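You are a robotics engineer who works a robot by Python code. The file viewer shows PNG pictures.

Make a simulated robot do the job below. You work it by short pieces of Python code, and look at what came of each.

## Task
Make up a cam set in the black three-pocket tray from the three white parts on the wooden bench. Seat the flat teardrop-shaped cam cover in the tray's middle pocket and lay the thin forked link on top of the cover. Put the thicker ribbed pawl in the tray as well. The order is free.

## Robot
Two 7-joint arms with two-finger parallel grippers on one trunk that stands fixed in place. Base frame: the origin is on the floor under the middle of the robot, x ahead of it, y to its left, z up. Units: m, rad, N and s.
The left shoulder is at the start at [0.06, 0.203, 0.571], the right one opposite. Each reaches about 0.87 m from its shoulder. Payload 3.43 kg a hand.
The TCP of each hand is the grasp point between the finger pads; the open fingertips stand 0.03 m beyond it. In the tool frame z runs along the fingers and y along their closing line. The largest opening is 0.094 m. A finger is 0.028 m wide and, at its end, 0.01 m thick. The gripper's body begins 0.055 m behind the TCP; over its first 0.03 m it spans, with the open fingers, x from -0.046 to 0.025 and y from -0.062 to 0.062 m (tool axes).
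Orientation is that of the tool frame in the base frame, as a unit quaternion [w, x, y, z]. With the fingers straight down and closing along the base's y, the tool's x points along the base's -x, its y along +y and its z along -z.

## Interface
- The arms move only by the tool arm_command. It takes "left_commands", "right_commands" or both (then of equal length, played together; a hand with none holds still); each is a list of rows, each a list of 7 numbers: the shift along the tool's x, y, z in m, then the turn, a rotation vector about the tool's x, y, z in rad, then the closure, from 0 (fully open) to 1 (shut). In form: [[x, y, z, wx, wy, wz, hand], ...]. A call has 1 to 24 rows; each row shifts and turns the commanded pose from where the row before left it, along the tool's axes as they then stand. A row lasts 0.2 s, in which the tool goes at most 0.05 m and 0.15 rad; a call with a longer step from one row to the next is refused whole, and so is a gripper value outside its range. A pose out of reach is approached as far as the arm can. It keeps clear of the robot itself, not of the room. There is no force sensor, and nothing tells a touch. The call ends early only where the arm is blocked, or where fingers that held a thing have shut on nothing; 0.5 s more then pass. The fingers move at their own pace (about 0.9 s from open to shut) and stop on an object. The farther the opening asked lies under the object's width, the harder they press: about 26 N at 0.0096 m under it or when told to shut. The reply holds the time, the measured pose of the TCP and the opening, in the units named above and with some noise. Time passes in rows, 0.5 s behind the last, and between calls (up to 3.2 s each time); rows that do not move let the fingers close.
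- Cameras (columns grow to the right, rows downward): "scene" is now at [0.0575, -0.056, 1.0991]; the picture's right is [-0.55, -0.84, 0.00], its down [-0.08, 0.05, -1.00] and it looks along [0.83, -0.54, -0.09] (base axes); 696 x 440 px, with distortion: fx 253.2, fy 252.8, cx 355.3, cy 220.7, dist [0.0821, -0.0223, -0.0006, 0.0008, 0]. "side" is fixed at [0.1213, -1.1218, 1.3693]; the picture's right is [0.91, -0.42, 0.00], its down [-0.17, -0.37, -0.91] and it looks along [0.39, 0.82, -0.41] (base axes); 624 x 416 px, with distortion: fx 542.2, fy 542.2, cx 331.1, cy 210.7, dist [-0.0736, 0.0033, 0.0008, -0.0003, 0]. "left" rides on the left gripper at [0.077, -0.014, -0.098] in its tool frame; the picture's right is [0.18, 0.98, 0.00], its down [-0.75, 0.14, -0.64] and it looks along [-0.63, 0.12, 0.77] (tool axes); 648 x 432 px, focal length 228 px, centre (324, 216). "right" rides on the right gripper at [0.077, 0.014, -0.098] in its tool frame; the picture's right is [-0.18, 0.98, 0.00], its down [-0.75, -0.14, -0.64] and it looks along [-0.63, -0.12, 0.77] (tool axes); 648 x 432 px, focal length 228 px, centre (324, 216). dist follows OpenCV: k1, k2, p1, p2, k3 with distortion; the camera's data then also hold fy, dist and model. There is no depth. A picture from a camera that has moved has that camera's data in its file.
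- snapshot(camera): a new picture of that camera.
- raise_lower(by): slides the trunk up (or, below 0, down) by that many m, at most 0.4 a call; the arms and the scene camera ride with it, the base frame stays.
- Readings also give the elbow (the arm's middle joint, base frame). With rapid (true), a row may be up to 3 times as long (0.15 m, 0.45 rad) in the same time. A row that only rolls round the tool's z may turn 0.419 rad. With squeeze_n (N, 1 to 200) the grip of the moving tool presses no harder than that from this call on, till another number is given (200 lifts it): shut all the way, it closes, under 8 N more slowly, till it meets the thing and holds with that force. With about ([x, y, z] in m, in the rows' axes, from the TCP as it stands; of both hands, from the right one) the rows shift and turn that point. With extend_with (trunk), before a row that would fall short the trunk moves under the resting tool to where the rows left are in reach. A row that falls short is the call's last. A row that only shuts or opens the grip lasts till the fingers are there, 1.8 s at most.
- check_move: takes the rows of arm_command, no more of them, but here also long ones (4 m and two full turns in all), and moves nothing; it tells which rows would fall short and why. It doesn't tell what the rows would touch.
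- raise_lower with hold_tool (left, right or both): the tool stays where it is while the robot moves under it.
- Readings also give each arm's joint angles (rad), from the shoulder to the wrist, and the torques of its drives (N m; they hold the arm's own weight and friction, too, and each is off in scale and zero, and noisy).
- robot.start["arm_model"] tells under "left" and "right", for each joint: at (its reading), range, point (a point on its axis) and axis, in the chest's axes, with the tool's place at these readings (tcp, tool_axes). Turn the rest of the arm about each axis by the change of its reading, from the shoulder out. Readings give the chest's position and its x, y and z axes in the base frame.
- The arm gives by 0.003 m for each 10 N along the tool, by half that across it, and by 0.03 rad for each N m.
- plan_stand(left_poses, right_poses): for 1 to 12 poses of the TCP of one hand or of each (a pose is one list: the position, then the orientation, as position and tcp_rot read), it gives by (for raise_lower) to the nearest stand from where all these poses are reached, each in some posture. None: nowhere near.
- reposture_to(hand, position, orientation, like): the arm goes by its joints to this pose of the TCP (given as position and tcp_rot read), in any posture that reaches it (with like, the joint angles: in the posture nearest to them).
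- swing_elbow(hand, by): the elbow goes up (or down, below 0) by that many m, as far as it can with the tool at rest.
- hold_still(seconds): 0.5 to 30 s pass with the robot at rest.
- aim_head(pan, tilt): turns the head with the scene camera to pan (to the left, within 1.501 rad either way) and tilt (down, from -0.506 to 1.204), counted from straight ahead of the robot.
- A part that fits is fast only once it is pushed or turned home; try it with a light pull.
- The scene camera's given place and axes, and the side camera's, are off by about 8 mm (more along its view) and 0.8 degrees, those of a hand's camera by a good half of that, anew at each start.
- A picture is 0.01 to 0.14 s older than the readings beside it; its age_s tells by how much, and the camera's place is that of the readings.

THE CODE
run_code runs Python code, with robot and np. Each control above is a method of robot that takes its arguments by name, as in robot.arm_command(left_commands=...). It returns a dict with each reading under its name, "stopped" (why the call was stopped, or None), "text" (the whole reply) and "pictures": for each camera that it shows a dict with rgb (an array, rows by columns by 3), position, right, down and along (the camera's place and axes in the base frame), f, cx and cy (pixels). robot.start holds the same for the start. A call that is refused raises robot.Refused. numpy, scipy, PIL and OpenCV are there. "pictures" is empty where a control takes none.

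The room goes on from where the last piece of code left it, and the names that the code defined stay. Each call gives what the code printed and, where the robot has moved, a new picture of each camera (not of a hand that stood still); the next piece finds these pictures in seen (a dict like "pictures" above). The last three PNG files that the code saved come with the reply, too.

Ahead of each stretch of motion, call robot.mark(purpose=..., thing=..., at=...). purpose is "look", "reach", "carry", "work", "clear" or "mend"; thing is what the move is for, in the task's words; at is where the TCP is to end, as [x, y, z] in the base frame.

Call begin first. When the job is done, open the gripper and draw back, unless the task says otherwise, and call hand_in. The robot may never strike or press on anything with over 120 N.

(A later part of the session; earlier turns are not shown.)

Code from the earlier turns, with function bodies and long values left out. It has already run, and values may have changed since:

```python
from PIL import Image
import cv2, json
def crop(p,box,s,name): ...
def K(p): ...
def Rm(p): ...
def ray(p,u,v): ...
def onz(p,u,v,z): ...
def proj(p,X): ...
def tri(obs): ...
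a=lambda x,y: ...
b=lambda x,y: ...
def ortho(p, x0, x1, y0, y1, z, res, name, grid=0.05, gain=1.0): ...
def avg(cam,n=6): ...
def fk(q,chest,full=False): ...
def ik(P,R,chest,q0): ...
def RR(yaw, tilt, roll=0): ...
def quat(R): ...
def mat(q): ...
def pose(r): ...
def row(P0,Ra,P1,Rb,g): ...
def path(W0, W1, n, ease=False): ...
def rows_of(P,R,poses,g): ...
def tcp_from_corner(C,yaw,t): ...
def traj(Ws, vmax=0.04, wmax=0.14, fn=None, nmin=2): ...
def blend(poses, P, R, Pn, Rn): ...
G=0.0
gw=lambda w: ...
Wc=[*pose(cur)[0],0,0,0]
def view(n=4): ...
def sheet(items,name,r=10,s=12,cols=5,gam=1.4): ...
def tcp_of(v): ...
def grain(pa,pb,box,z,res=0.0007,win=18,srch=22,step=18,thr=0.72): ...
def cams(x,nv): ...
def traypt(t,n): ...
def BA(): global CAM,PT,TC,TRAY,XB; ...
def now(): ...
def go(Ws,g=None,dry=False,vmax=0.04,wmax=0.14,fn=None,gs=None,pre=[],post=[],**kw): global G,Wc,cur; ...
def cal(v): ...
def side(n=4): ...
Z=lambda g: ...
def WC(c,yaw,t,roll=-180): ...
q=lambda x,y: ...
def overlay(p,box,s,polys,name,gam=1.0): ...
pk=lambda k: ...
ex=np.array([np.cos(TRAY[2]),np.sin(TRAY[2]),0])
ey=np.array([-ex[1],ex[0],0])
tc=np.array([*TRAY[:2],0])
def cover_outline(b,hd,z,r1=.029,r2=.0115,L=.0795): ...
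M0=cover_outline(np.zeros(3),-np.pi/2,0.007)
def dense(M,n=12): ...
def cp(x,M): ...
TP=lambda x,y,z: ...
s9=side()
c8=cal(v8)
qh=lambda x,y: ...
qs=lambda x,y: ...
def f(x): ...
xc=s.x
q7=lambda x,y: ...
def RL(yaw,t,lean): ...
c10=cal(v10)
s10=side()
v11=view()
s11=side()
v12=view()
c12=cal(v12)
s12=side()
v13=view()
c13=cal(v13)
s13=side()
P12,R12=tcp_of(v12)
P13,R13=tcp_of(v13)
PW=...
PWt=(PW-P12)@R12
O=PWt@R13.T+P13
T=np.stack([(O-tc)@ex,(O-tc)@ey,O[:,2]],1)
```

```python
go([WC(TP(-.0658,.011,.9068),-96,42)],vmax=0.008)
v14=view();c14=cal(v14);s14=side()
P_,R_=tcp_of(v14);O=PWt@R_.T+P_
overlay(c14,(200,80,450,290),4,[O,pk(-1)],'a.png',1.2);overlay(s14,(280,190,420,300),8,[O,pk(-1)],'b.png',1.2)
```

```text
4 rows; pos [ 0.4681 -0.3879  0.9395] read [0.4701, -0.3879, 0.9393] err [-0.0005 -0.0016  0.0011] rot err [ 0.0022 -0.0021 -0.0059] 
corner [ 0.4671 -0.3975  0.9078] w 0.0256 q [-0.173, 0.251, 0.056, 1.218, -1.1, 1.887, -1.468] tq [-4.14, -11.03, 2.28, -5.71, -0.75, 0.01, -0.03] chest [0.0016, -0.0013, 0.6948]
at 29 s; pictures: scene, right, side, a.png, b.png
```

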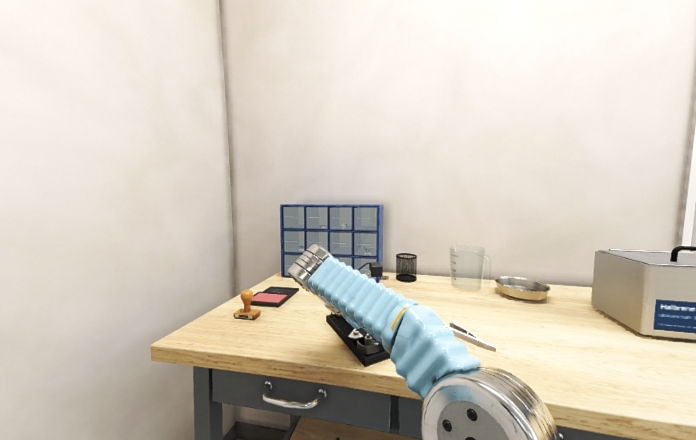

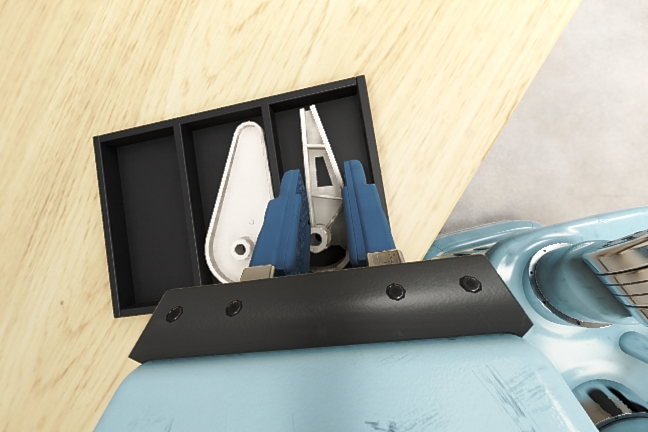

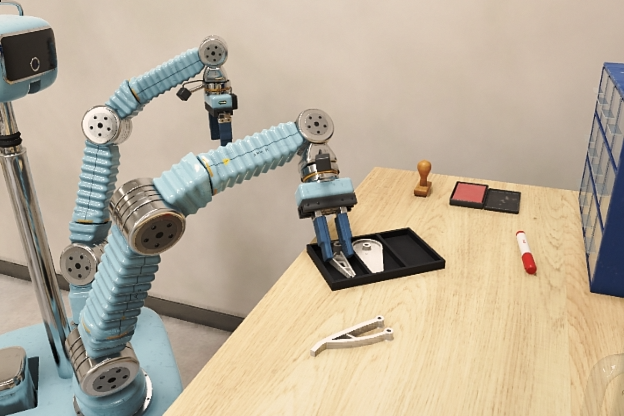

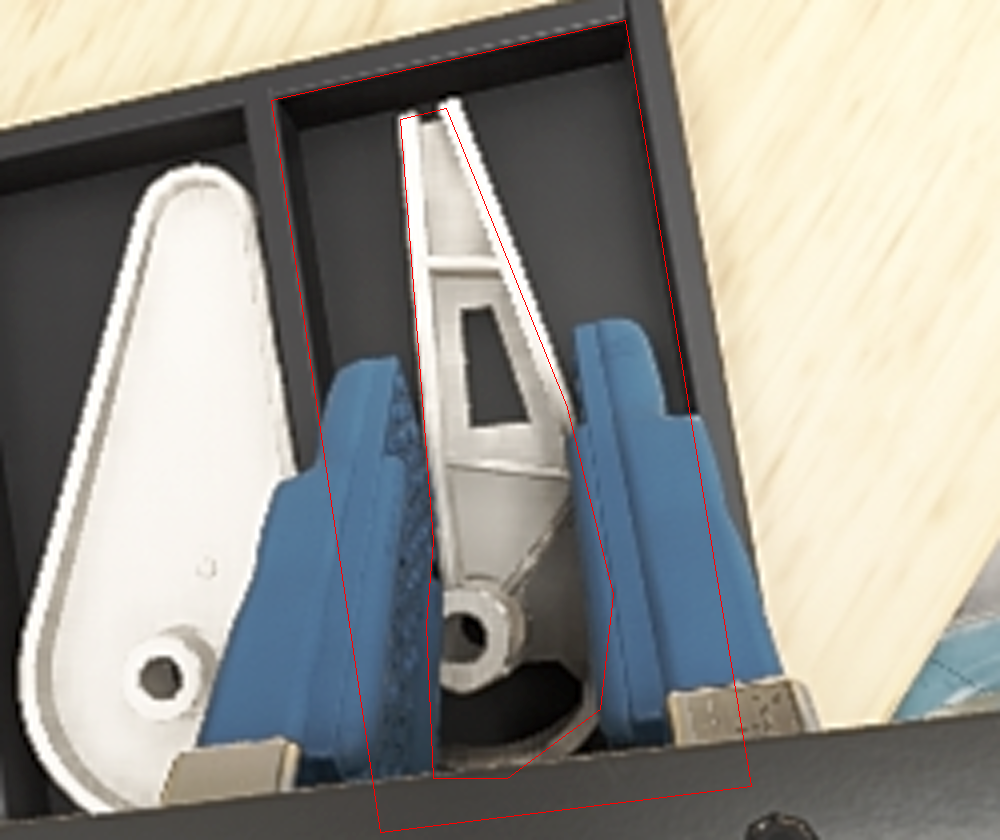

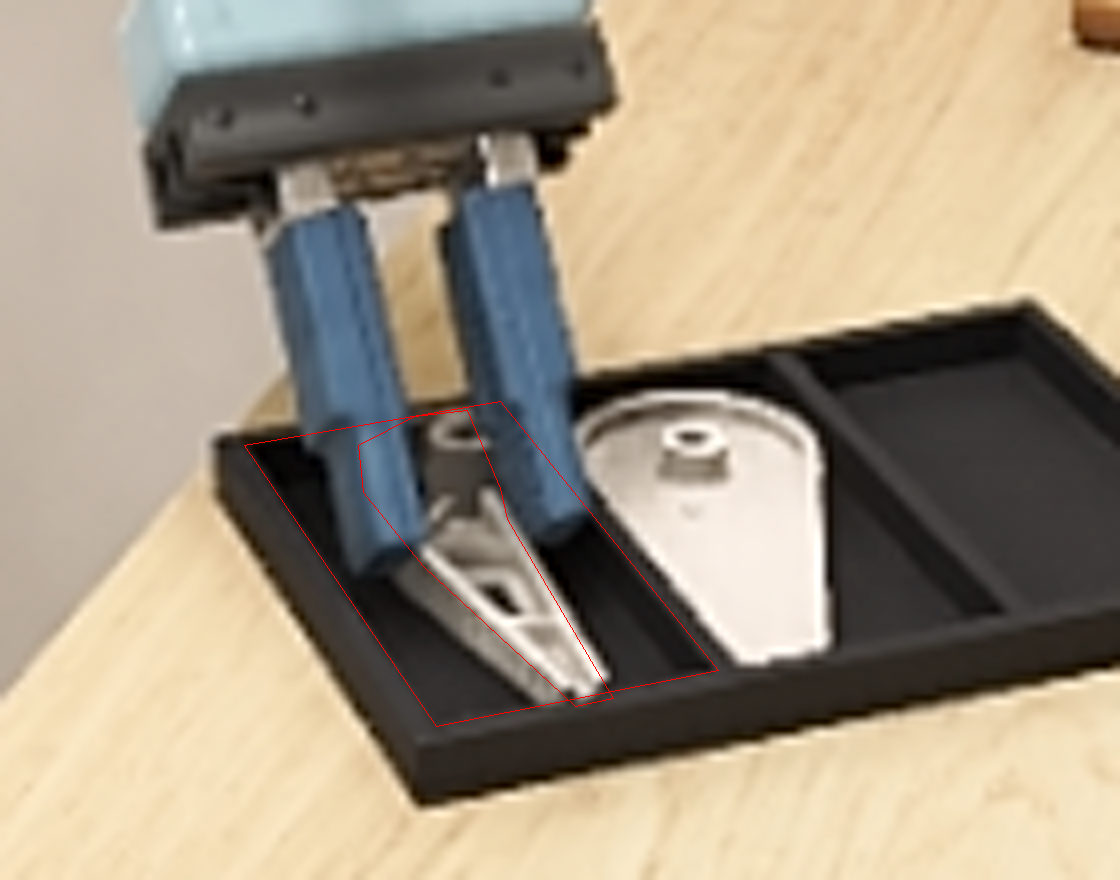

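```python
fL=lambda w:RL(*w[3:6])
def WL(c,yaw,t,lean): return [*(np.array(c)-.03*RL(yaw,t,lean)[:,2]),yaw,t,lean]   # c: middle of the fingertips
Wsave=list(Wc);W0=[*Wc[:3],-96,42,0]
up=[*WC(TP(-.0658,.011,.938),-96,42)[:3],-96,42,0]
P,R=now()
for t in (-11,-13,-15):
  for ln in (4,6,8):
    Ws=[W0,up,WL((0.44,-0.50,0.955),-135,14,20),WL((0.405,-0.575,0.945),-174,-20,6),WL((0.42,-0.5825,0.92),-174,t-4,2),WL((0.42,-0.5825,0.905),-174,t,0),
        WL((0.42,-0.575,0.925),-174,t-2,4),WL((0.46,-0.48,0.945),-140,t,12),WL((0.515,-0.385,0.935),-103,t,ln+4),WL((0.519,-0.383,0.916),-103,t,ln)]
    ps=[]
    for i,n in enumerate((1,3,3,1,1,1,2,2,1)):
        for k in range(1,n+1):
            w=np.array(Ws[i])*(1-k/n)+np.array(Ws[i+1])*k/n;ps.append((w[:3],fL(w)))
    print(t,ln,robot.check_move(right_commands=rows_of(P,R,ps,G))['text'])
```

```text
-11 4 right hand would fall short: row 14, 15 (row 14: joint 6 at its end (1 is at the shoulder); short by 0.006 m and 0.035 rad; no clear posture reaches the last pose from here; it does with the tool turned by [-0.105, -0.506, -0.105] rad about the base axes; with extend_with the robot looks for a place from which the rows are in reach)
-11 6 every row is in reach
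-11 8 every row is in reach
-13 4 right hand would fall short: row 14, 15 (row 14: joint 6 at its end (1 is at the shoulder); short by 0.008 m and 0.052 rad; no clear posture reaches the last pose from here; it does with the tool turned by [-0.105, -0.506, -0.122] rad about the base axes; with extend_with the robot looks for a place from which the rows are in reach)
-13 6 every row is in reach
-13 8 every row is in reach
-15 4 right hand would fall short: row 14, 15 (row 14: joint 6 at its end (1 is at the shoulder); short by 0.008 m and 0.052 rad; no clear posture reaches the last pose from here; it does with the tool turned by [-0.105, -0.489, -0.14] rad about the base axes; with extend_with the robot looks for a place from which the rows are in reach)
-15 6 every row is in reach
-15 8 every row is in reach
at 29 s; pictures: scene, side
```

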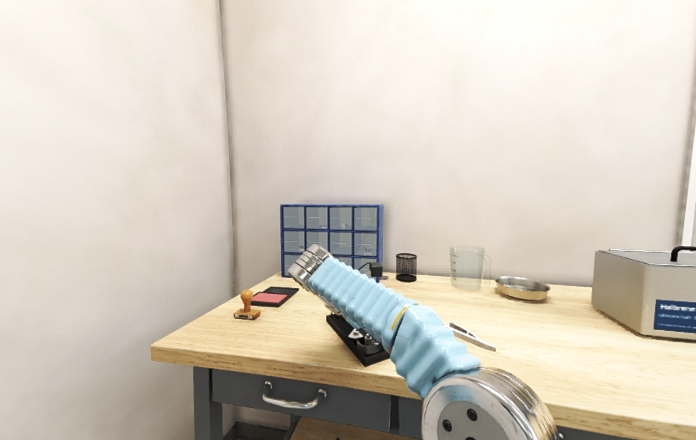

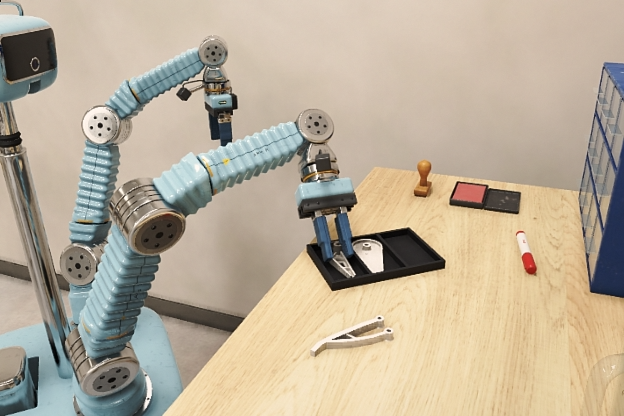

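```python
Wc=list(W0)
robot.mark(purpose="clear",thing="ribbed pawl",at=[float(x) for x in up[:3]])
G=gw(0.034)
go([up],fn=fL,pre=[Z(G)],vmax=0.02)
v15=view(2);crop(v15,(150,60,450,290),3,'c.png')
robot.mark(purpose="reach",thing="forked link",at=[float(x) for x in WL((0.42,-0.5825,0.905),-174,-12,0)[:3]])
go([WL((0.44,-0.50,0.955),-135,14,20),WL((0.412,-0.577,0.942),-174,-20,5)],fn=fL,g=gw(0.014),gs=[0.2,0.8],vmax=0.035)
v16=view();c16=cal(v16);s16=side()
ortho(c16,0.32,0.48,-0.64,-0.55,0.9105,0.00015,'a.png',grid=0.01,gain=0.5)
crop(v16,(230,30,430,230),5,'b.png')
```

```text
4 rows; pos [ 0.4683 -0.3849  0.9687] read [0.4705, -0.3855, 0.9683] err [-0.0003  0.0015 -0.001 ] rot err [ 0.0036 -0.0022  0.001 ] 
corner [ 0.4673 -0.3944  0.937 ] w 0.0345 q [-0.199, 0.286, 0.059, 1.086, -1.133, 1.953, -1.557] tq [-4.66, -10.85, 1.96, -6.0, -0.89, 0.09, -0.1] chest [0.0016, -0.0012, 0.6948]
13 rows; pos [ 0.4007 -0.5778  0.9711] read [0.4034, -0.5769, 0.9719] err [-0.0008 -0.0021  0.001 ] rot err [-0.0011  0.0038 -0.0001] 
corner [ 0.4241 -0.5774  0.9477] w 0.0146 q [0.543, 0.239, -0.082, 0.59, -0.079, 1.791, -0.841] tq [-3.65, -14.34, 1.2, -5.48, 0.04, -0.41, -0.08] chest [0.0013, -0.0018, 0.6948]
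at 34 s; pictures: scene, right, side, c.png, a.png, b.png
```

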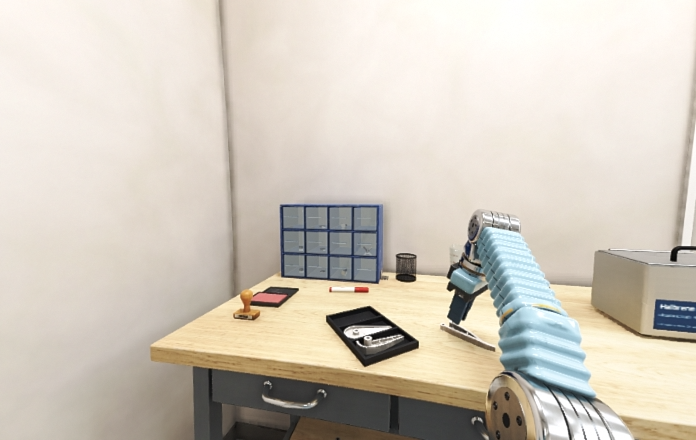

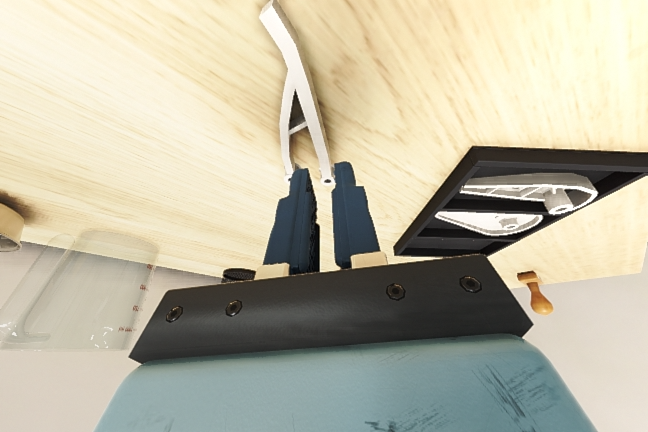

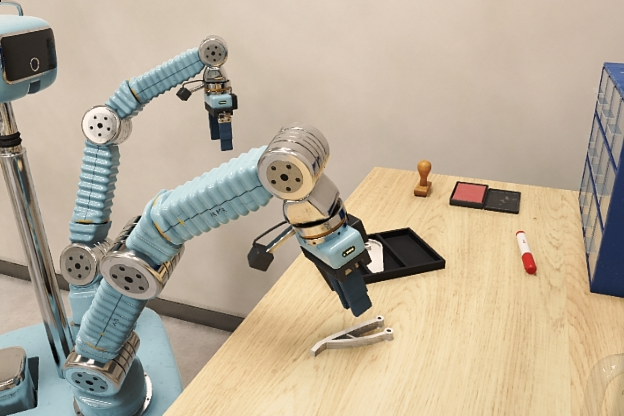

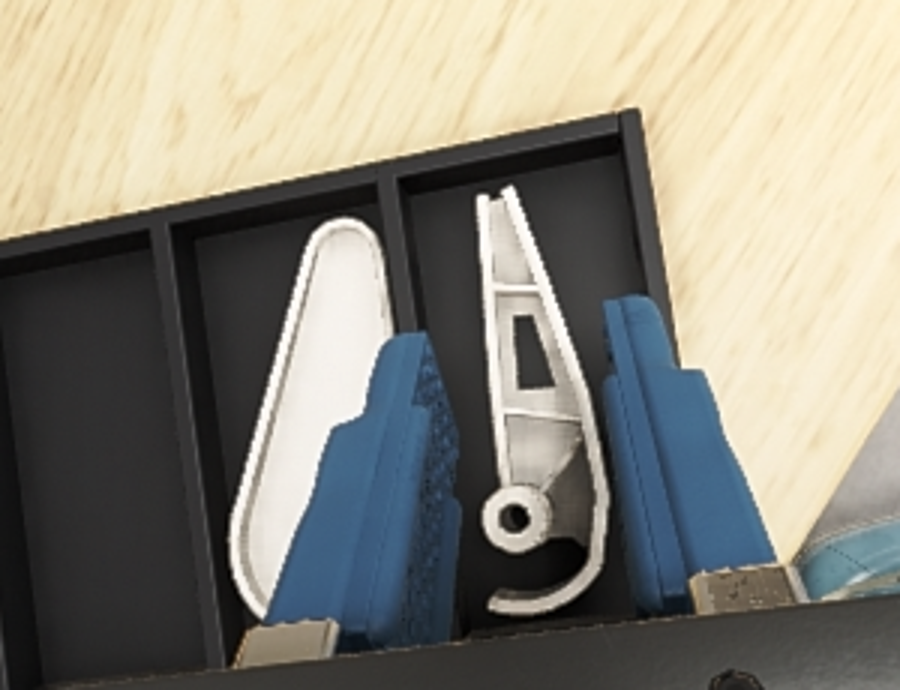

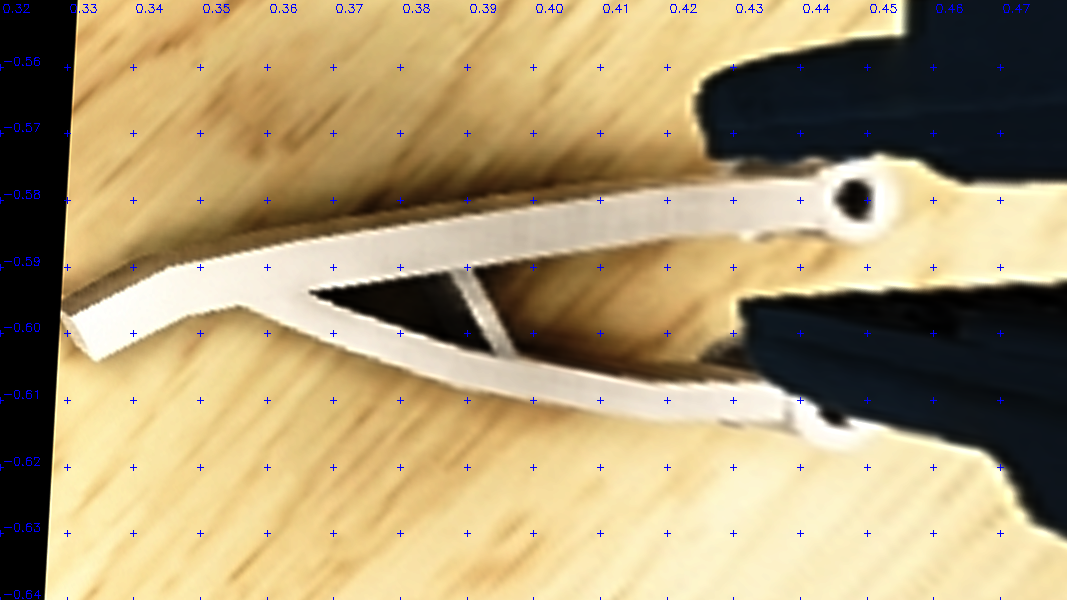

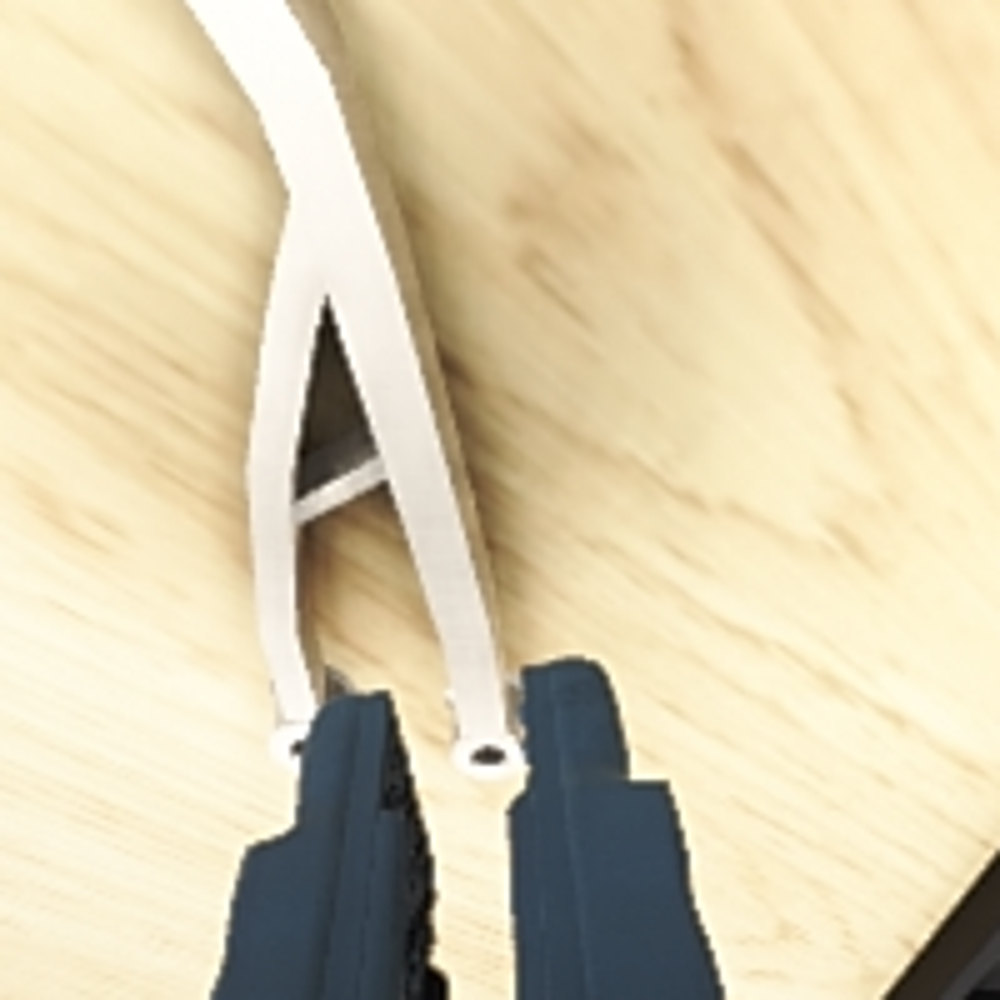

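```python
o16=lambda x,y:proj(c16,[0.32+x*.00015,-0.55-y*.00015,.9105])[0]
o10=lambda x,y:proj(c10,[0.30+x*.00025,-0.54-y*.00025,.911])[0]
os_=lambda x,y:proj(s9,[0.30+x*.00025,-0.54-y*.00025,.909])[0]
print('eye1',tri([(c16,*o16(853,199)),(s9,*os_(598,150)),(c8,594.5,151.5)]))
print('eye2',tri([(c16,*o16(835,415)),(s9,*os_(588,274))]))
print('crotch',tri([(c16,*o16(308,291)),(s9,*os_(268,212))]))
print('tip a',tri([(c16,*o16(97,362)),(c10,*o10(158,262)),(s9,*os_(146,263))]))
print('tip b',tri([(c16,*o16(69,318)),(c10,*o10(142,236)),(s9,*os_(133,240))]))
print('notch',tri([(c16,*o16(240,305)),(c10,*o10(232,226)),(s9,*os_(234,219))]))
go([WL((0.4185,-0.582,0.919),-173,-15.5,1.5)],fn=fL,vmax=0.012,wmax=0.05)
v17=view();c17=cal(v17);s17=side();P,R=tcp_of(v17);print('tips',P+R@[0,0,.03])
ortho(c17,0.32,0.48,-0.64,-0.55,0.9105,0.00015,'a.png',grid=0.01,gain=0.7)
crop(s17,(290,270,420,370),8,'b.png')
```

```text
eye1 (array([ 0.4483, -0.5804,  0.9114]), [0.0011, 0.0005, 0.0015])
eye2 (array([ 0.4447, -0.6119,  0.9116]), [0.0005, 0.0005])
crotch (array([ 0.3667, -0.5938,  0.9097]), [0.0, 0.0])
tip a (array([ 0.3364, -0.6051,  0.9076]), [0.0009, 0.0005, 0.0008])
tip b (array([ 0.3326, -0.5986,  0.9074]), [0.0013, 0.0001, 0.0012])
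notch (array([ 0.3572, -0.5962,  0.9098]), [0.0008, 0.0002, 0.0008])
3 rows; pos [ 0.4112 -0.5817  0.9475] read [0.413, -0.5818, 0.9464] err [ 0.0008  0.0006 -0.0004] rot err [ 0.0007  0.0011 -0.0016] 
corner [ 0.4326 -0.5797  0.9223] w 0.0146 q [0.564, 0.361, -0.087, 0.445, -0.072, 1.913, -0.852] tq [-3.68, -15.45, 0.71, -5.64, 0.11, -0.19, -0.06] chest [0.0014, -0.0018, 0.6948]
tips [ 0.4192 -0.5814  0.9186]
at 35 s; pictures: scene, right, side, a.png, b.png
```

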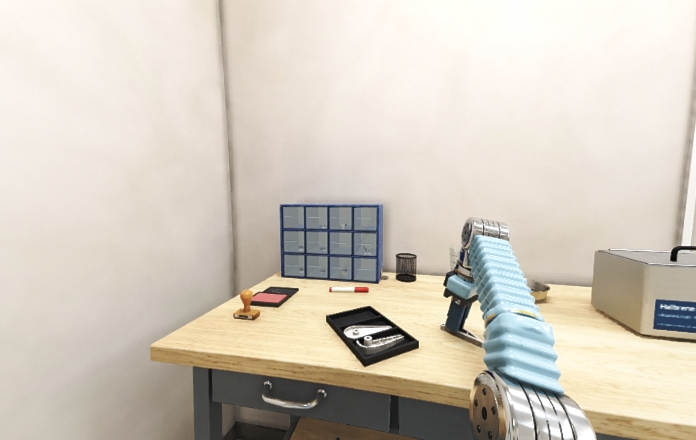

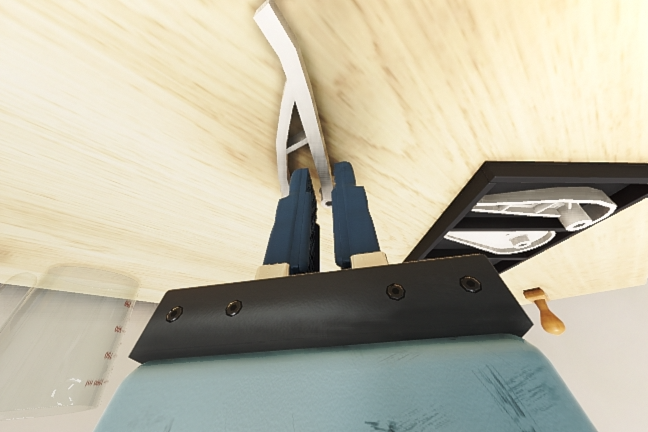

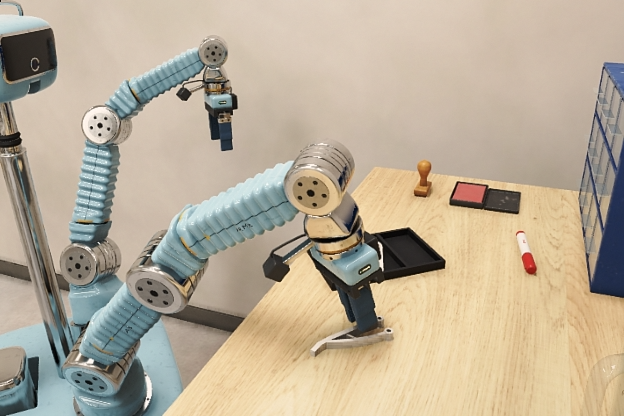

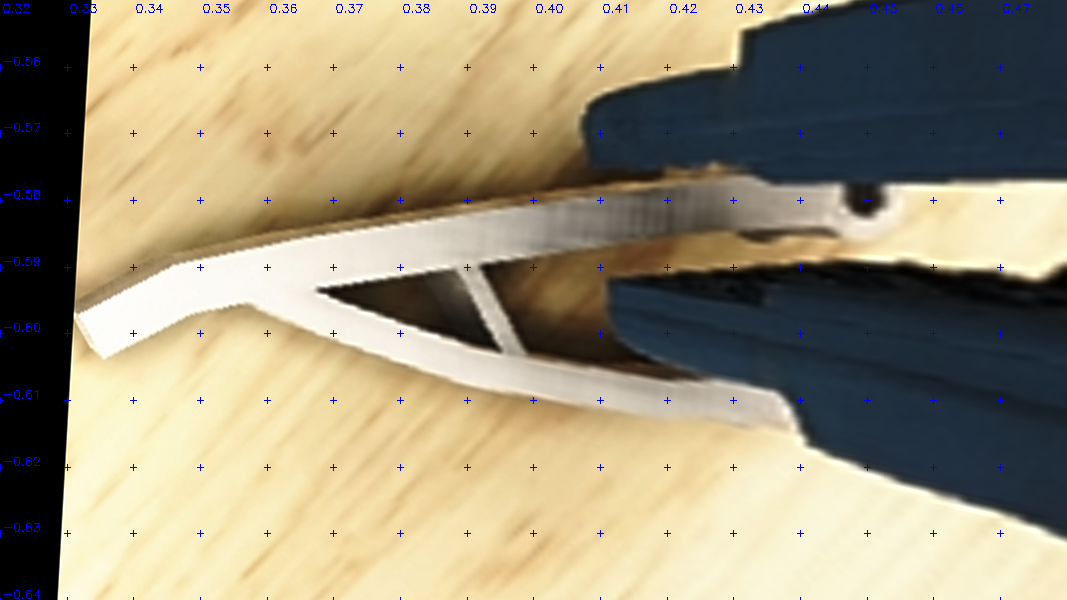

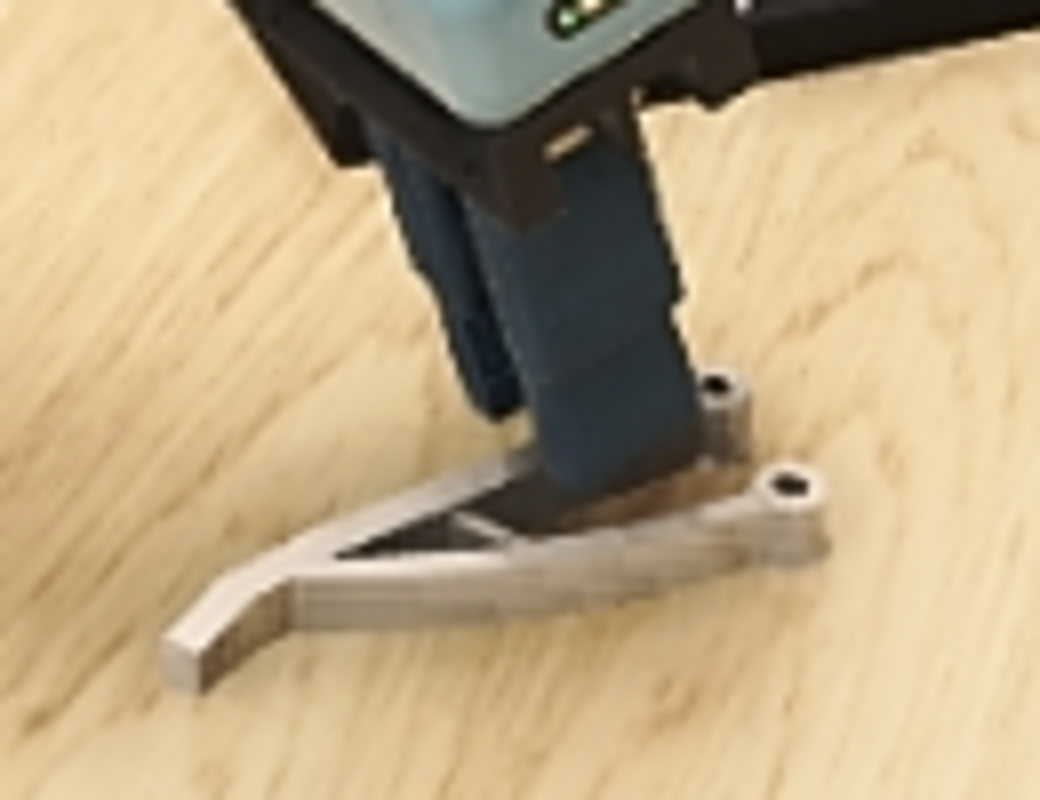

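```python
go([WL((0.419,-0.5819,0.9052),-173,-11.5,0)],fn=fL,vmax=0.006,wmax=0.04,post=[Z(G),Z(1.0)],squeeze_n=14)
v18=view();c18=cal(v18);s18=side();P,R=tcp_of(v18);print('tips',P+R@[0,0,.03])
ortho(c18,0.32,0.48,-0.64,-0.55,0.9105,0.00015,'a.png',grid=0.01,gain=0.9)
crop(s18,(290,270,420,370),8,'b.png')
```

```text
6 rows; pos [ 0.4144 -0.5831  0.9335] read [0.4168, -0.5824, 0.9339] err [ 0.0014 -0.0005 -0.0011] rot err [ 0.0012 -0.0003  0.0019] 
corner [ 0.434  -0.5806  0.9069] w 0.0075 q [0.56, 0.445, -0.099, 0.33, -0.096, 2.011, -0.86] tq [-3.56, -16.68, 0.57, -4.04, 0.15, -0.39, -0.1] chest [0.0015, -0.0018, 0.6948]
tips [ 0.4204 -0.5823  0.9041]
at 38 s; pictures: scene, right, side, a.png, b.png
```

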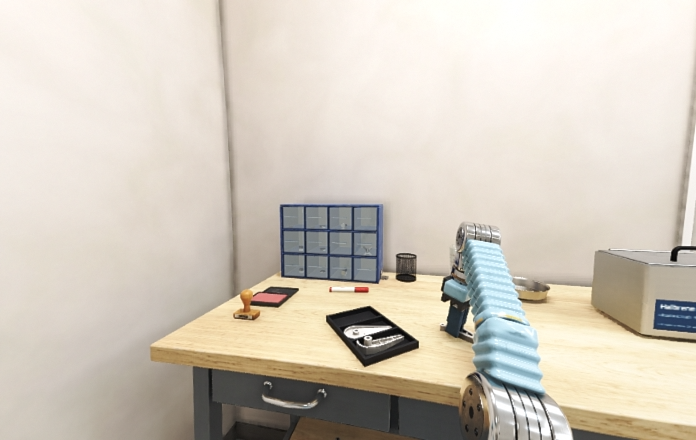

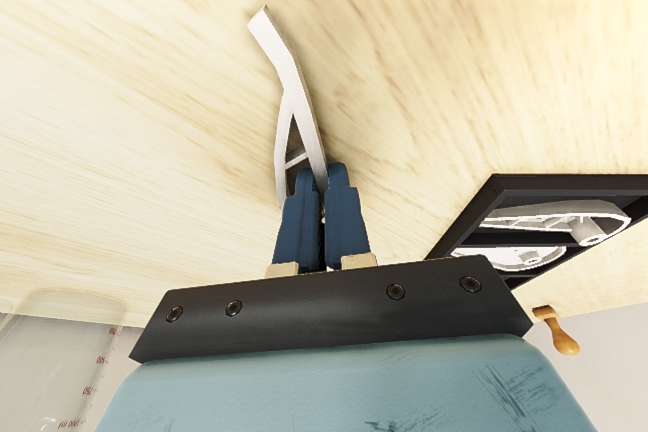

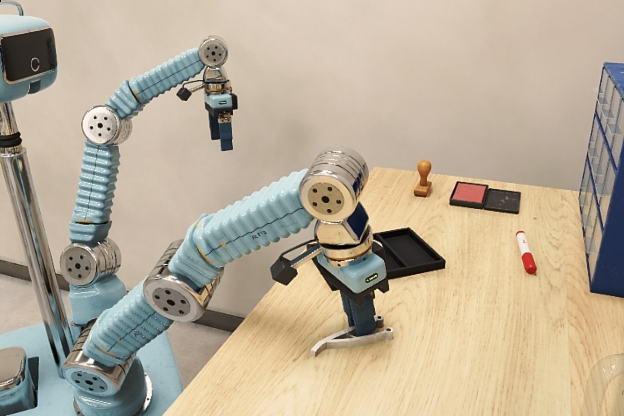

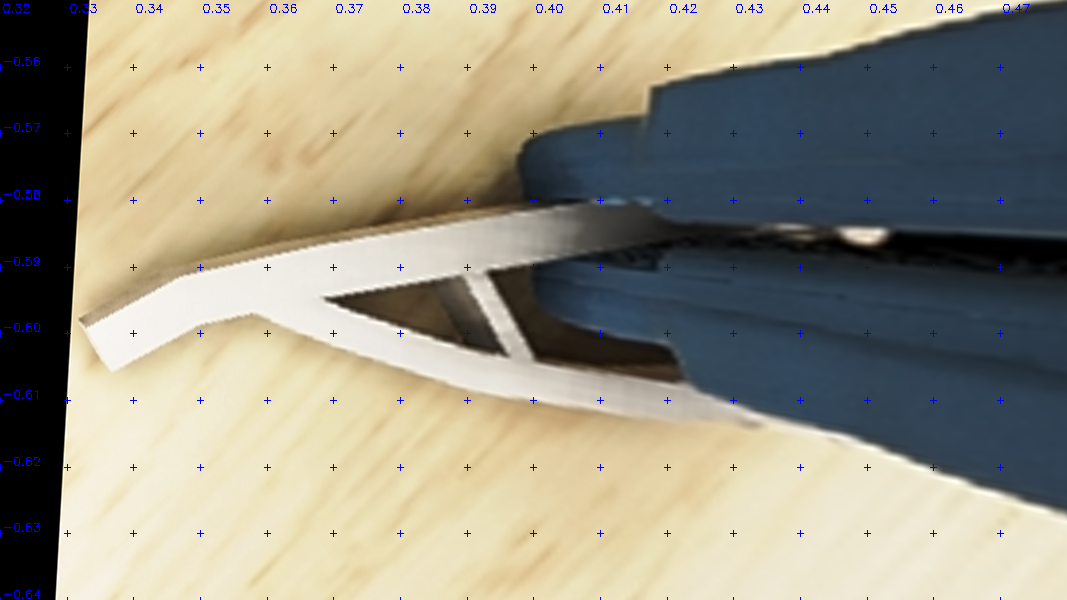

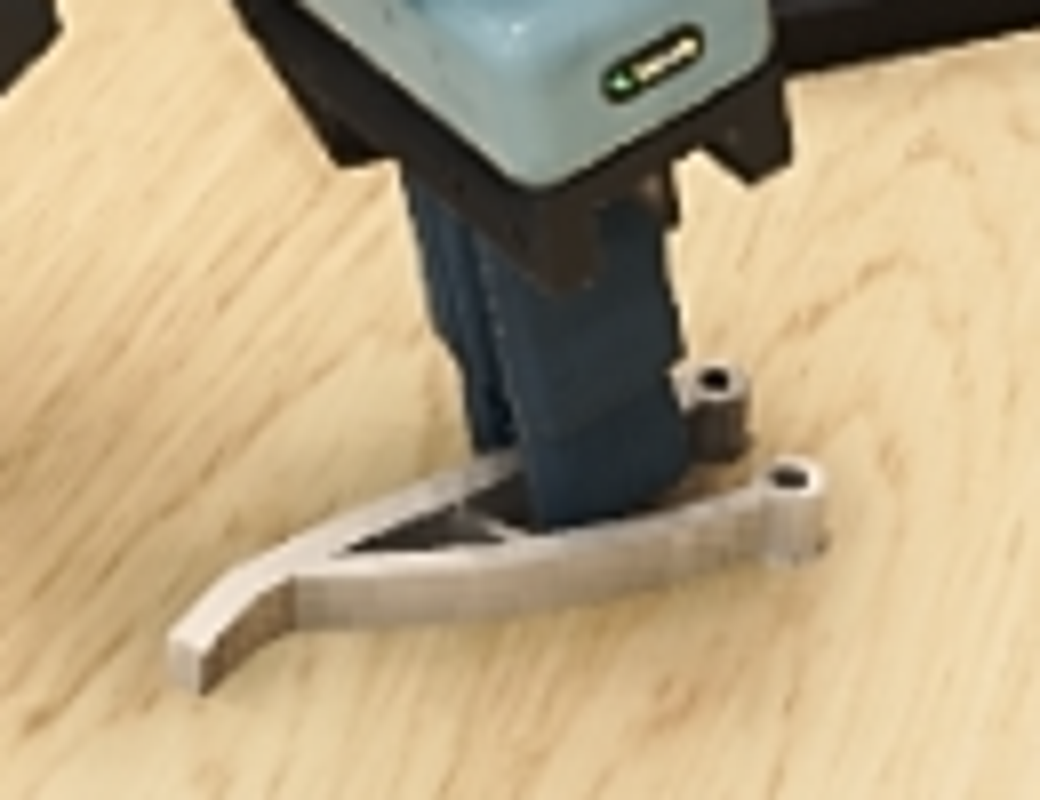

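```python
P18,R18=tcp_of(v18)
circ=lambda c,r,z,a0=0,a1=360,n=16:[[c[0]+r*np.cos(t),c[1]+r*np.sin(t),z] for t in np.radians(np.linspace(a0,a1,n))]
e1=(0.4497,-0.5805);e2=(0.4461,-0.612)
LK=np.array([[.3378,-.606,.9075],[.3335,-.599,.9075],[.3465,-.5915,.909],[.370,-.5867,.91],[.40,-.5815,.9105],[.43,-.5778,.911]]+circ(e1,.0064,.912,150,-150)+[[.43,-.5853,.911],[.40,-.589,.9105],[.369,-.5947,.91],[.398,-.604,.9105],[.42,-.6072,.911]]+circ(e2,.0064,.9125,150,-150)+[[.42,-.6132,.911],[.39,-.6083,.9105],[.359,-.597,.91],[.350,-.599,.909]])
LKt=(LK-P18)@R18;LKb=(np.c_[LK[:,:2],np.full(len(LK),.9)]-P18)@R18
overlay(c18,(220,0,400,230),4,[LK],'a.png');overlay(s18,(290,290,420,370),8,[LK],'b.png')
def fing(w): return [np.array([[sx*.014,s*(w/2+d),.03] for sx,d in((1,0),(1,.01),(-1,.01),(-1,0))]) for s in(1,-1)]
toT=lambda O:np.stack([(O-tc)@ex,(O-tc)@ey,O[:,2]],1)
bossT=toT(cp(xc,np.array([[0,0,.0116]])))[0];print('boss',bossT)
def plan_img(P,R):
    im=np.full((750,400,3),255,'u1');px=lambda T:np.stack([200+T[:,0]*5000,375-T[:,1]*5000],1).round().astype('i4')
    cv2.polylines(im,[px(toT(pk(0)))],True,(0,0,0),2)
    for M in (M0,cover_outline(np.zeros(3),-np.pi/2,.007,.0265,.009)): cv2.polylines(im,[px(toT(cp(xc,M)))],True,(120,120,120),1)
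    cv2.polylines(im,[px(np.array(circ(bossT,.0072,0)))],True,(120,120,120),1)
    cv2.polylines(im,[px(toT(LKb@R.T+P))],True,(255,0,0),1)
    for F in fing(.0125): cv2.polylines(im,[px(toT(F@R.T+P))],True,(0,0,255),1)
    return im
ims=[]
for yaw,x,y in((-99,-.0145,.0255),(-95,-.0145,.0255),(-92,-.0135,.025)):
    w=WL(TP(x,y,.9163),yaw,-11.5,6);P_,R_=np.array(w[:3]),fL(w);ims.append(plan_img(P_,R_))
    T=toT(LKb@R_.T+P_);print(yaw,T.min(0),T.max(0));print([toT(F@R_.T+P_) for F in fing(.0125)])
Image.fromarray(np.hstack(ims)).save('c.png')
```

```text
boss [-0.0004  0.0313  0.9151]
-99 [-0.0193 -0.063   0.9117] [0.026  0.061  0.9163]
[array([[-0.0213,  0.0122,  0.9129],
       [-0.0312,  0.0129,  0.9118],
       [-0.03  ,  0.0403,  0.9174],
       [-0.0201,  0.0396,  0.9184]]), array([[-0.0089,  0.0114,  0.9142],
       [ 0.001 ,  0.0107,  0.9152],
       [ 0.0022,  0.0381,  0.9208],
       [-0.0077,  0.0388,  0.9197]])]
-95 [-0.0187 -0.0628  0.9117] [0.0246 0.0612 0.9163]
[array([[-0.0204,  0.0118,  0.9129],
       [-0.0303,  0.0117,  0.9118],
       [-0.031 ,  0.0392,  0.9174],
       [-0.0211,  0.0392,  0.9184]]), array([[-0.0079,  0.0118,  0.9142],
       [ 0.002 ,  0.0118,  0.9152],
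       [ 0.0013,  0.0393,  0.9208],
       [-0.0086,  0.0392,  0.9197]])]
-92 [-0.0193 -0.0628  0.9117] [0.0244 0.0608 0.9163]
[array([[-0.0186,  0.011 ,  0.9129],
       [-0.0286,  0.0104,  0.9118],
       [-0.0307,  0.0378,  0.9174],
       [-0.0208,  0.0383,  0.9184]]), array([[-0.0062,  0.0117,  0.9142],
       [ 0.0037,  0.0122,  0.9152],
       [ 0.0016,  0.0396,  0.9208],
       [-0.0084,  0.039 ,  0.9197]])]
at 38 s; pictures: a.png, b.png, c.png
```

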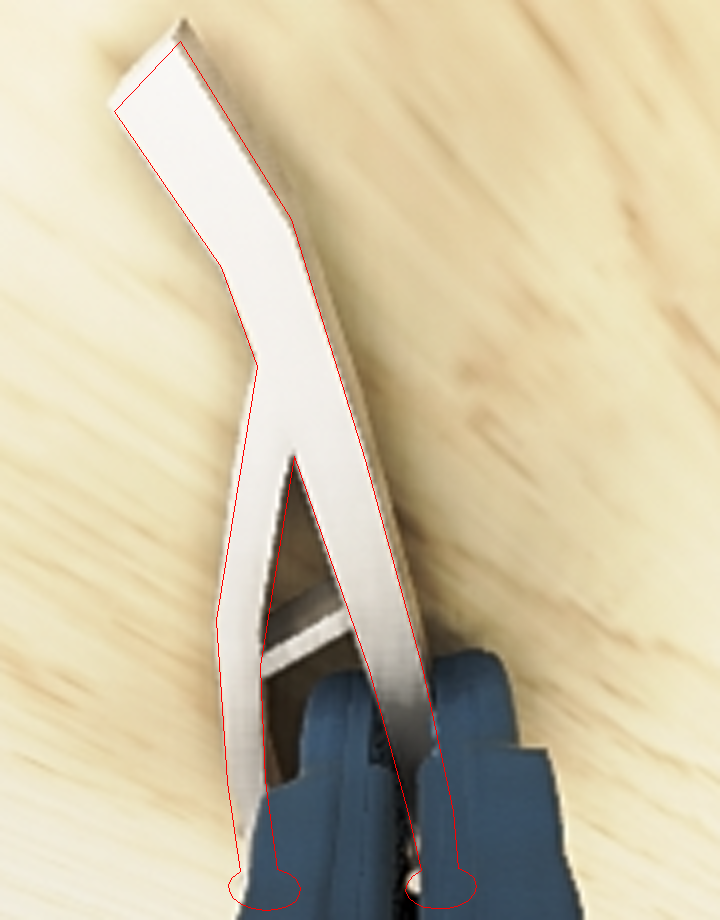

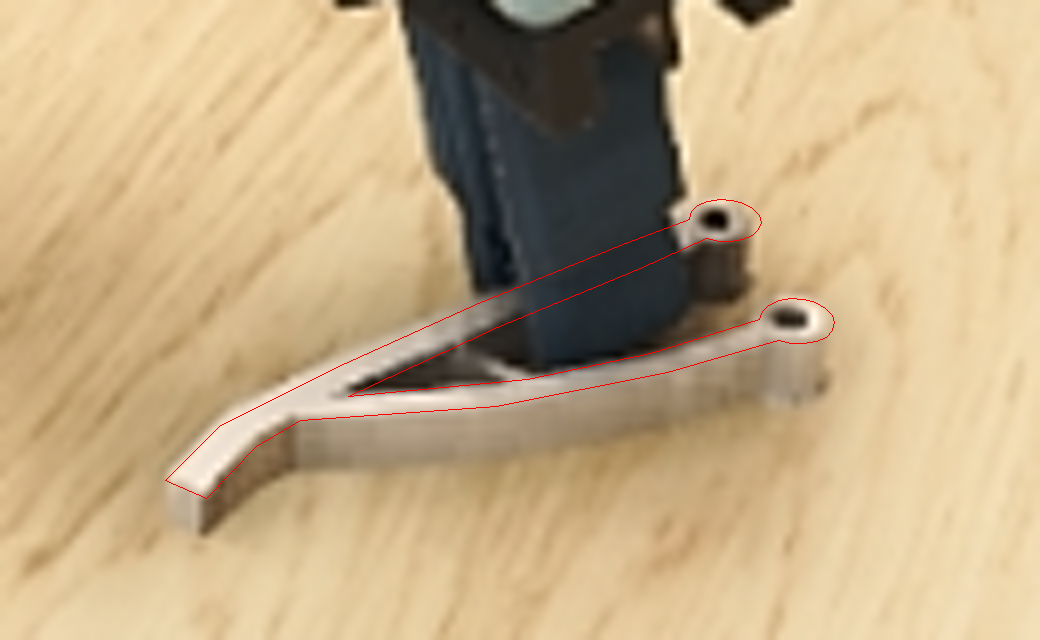

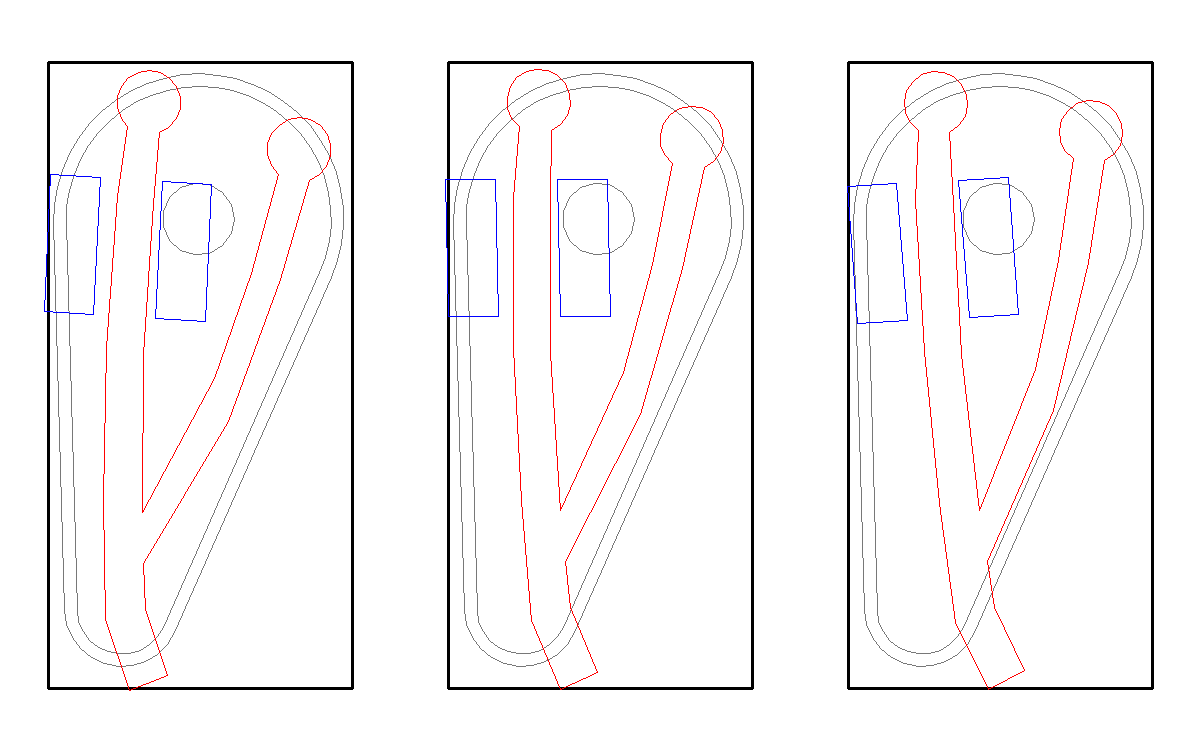

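```python
robot.mark(purpose="carry",thing="forked link",at=[float(x) for x in WL(TP(-.0135,.026,.916),-94,-11.5,6)[:3]])
Ws=[WL((0.419,-0.574,0.924),-172,-12,7),WL((0.455,-0.505,0.947),-142,-11.5,15),WL((0.508,-0.42,0.946),-103,-11.5,15),WL(TP(-.0135,.026,.929),-94,-11.5,10)]
go(Ws,fn=fL,vmax=0.03,wmax=0.125)
v19=view();c19=cal(v19);s19=side();P,R=tcp_of(v19);print('tips',toT(np.array([P+R@[0,0,.03]])))
O=LKt@R.T+P
overlay(c19,(190,0,450,260),4,[O,pk(0)],'a.png',1.2);overlay(s19,(300,200,430,295),8,[O,pk(0)],'b.png',1.2)
T=toT(LKb@R.T+P);print(T.min(0),T.max(0))
```

```text
14 rows; pos [ 0.5126 -0.3901  0.957 ] read [0.5153, -0.3889, 0.9574] err [-0.0029  0.0013 -0.0009] rot err [-0.0021 -0.0044  0.0013] 
corner [ 0.5186 -0.3708  0.9308] w 0.0075 q [0.037, 0.468, -0.253, 0.463, 0.009, 1.995, -1.803] tq [-4.71, -14.13, 0.94, -5.9, 0.14, -0.19, -0.03] chest [0.0017, -0.0015, 0.6949]
tips [[-0.0164  0.027   0.9281]]
[-0.0208 -0.0611  0.9232] [0.0222 0.0628 0.931 ]
at 42 s; pictures: scene, right, side, a.png, b.png
```

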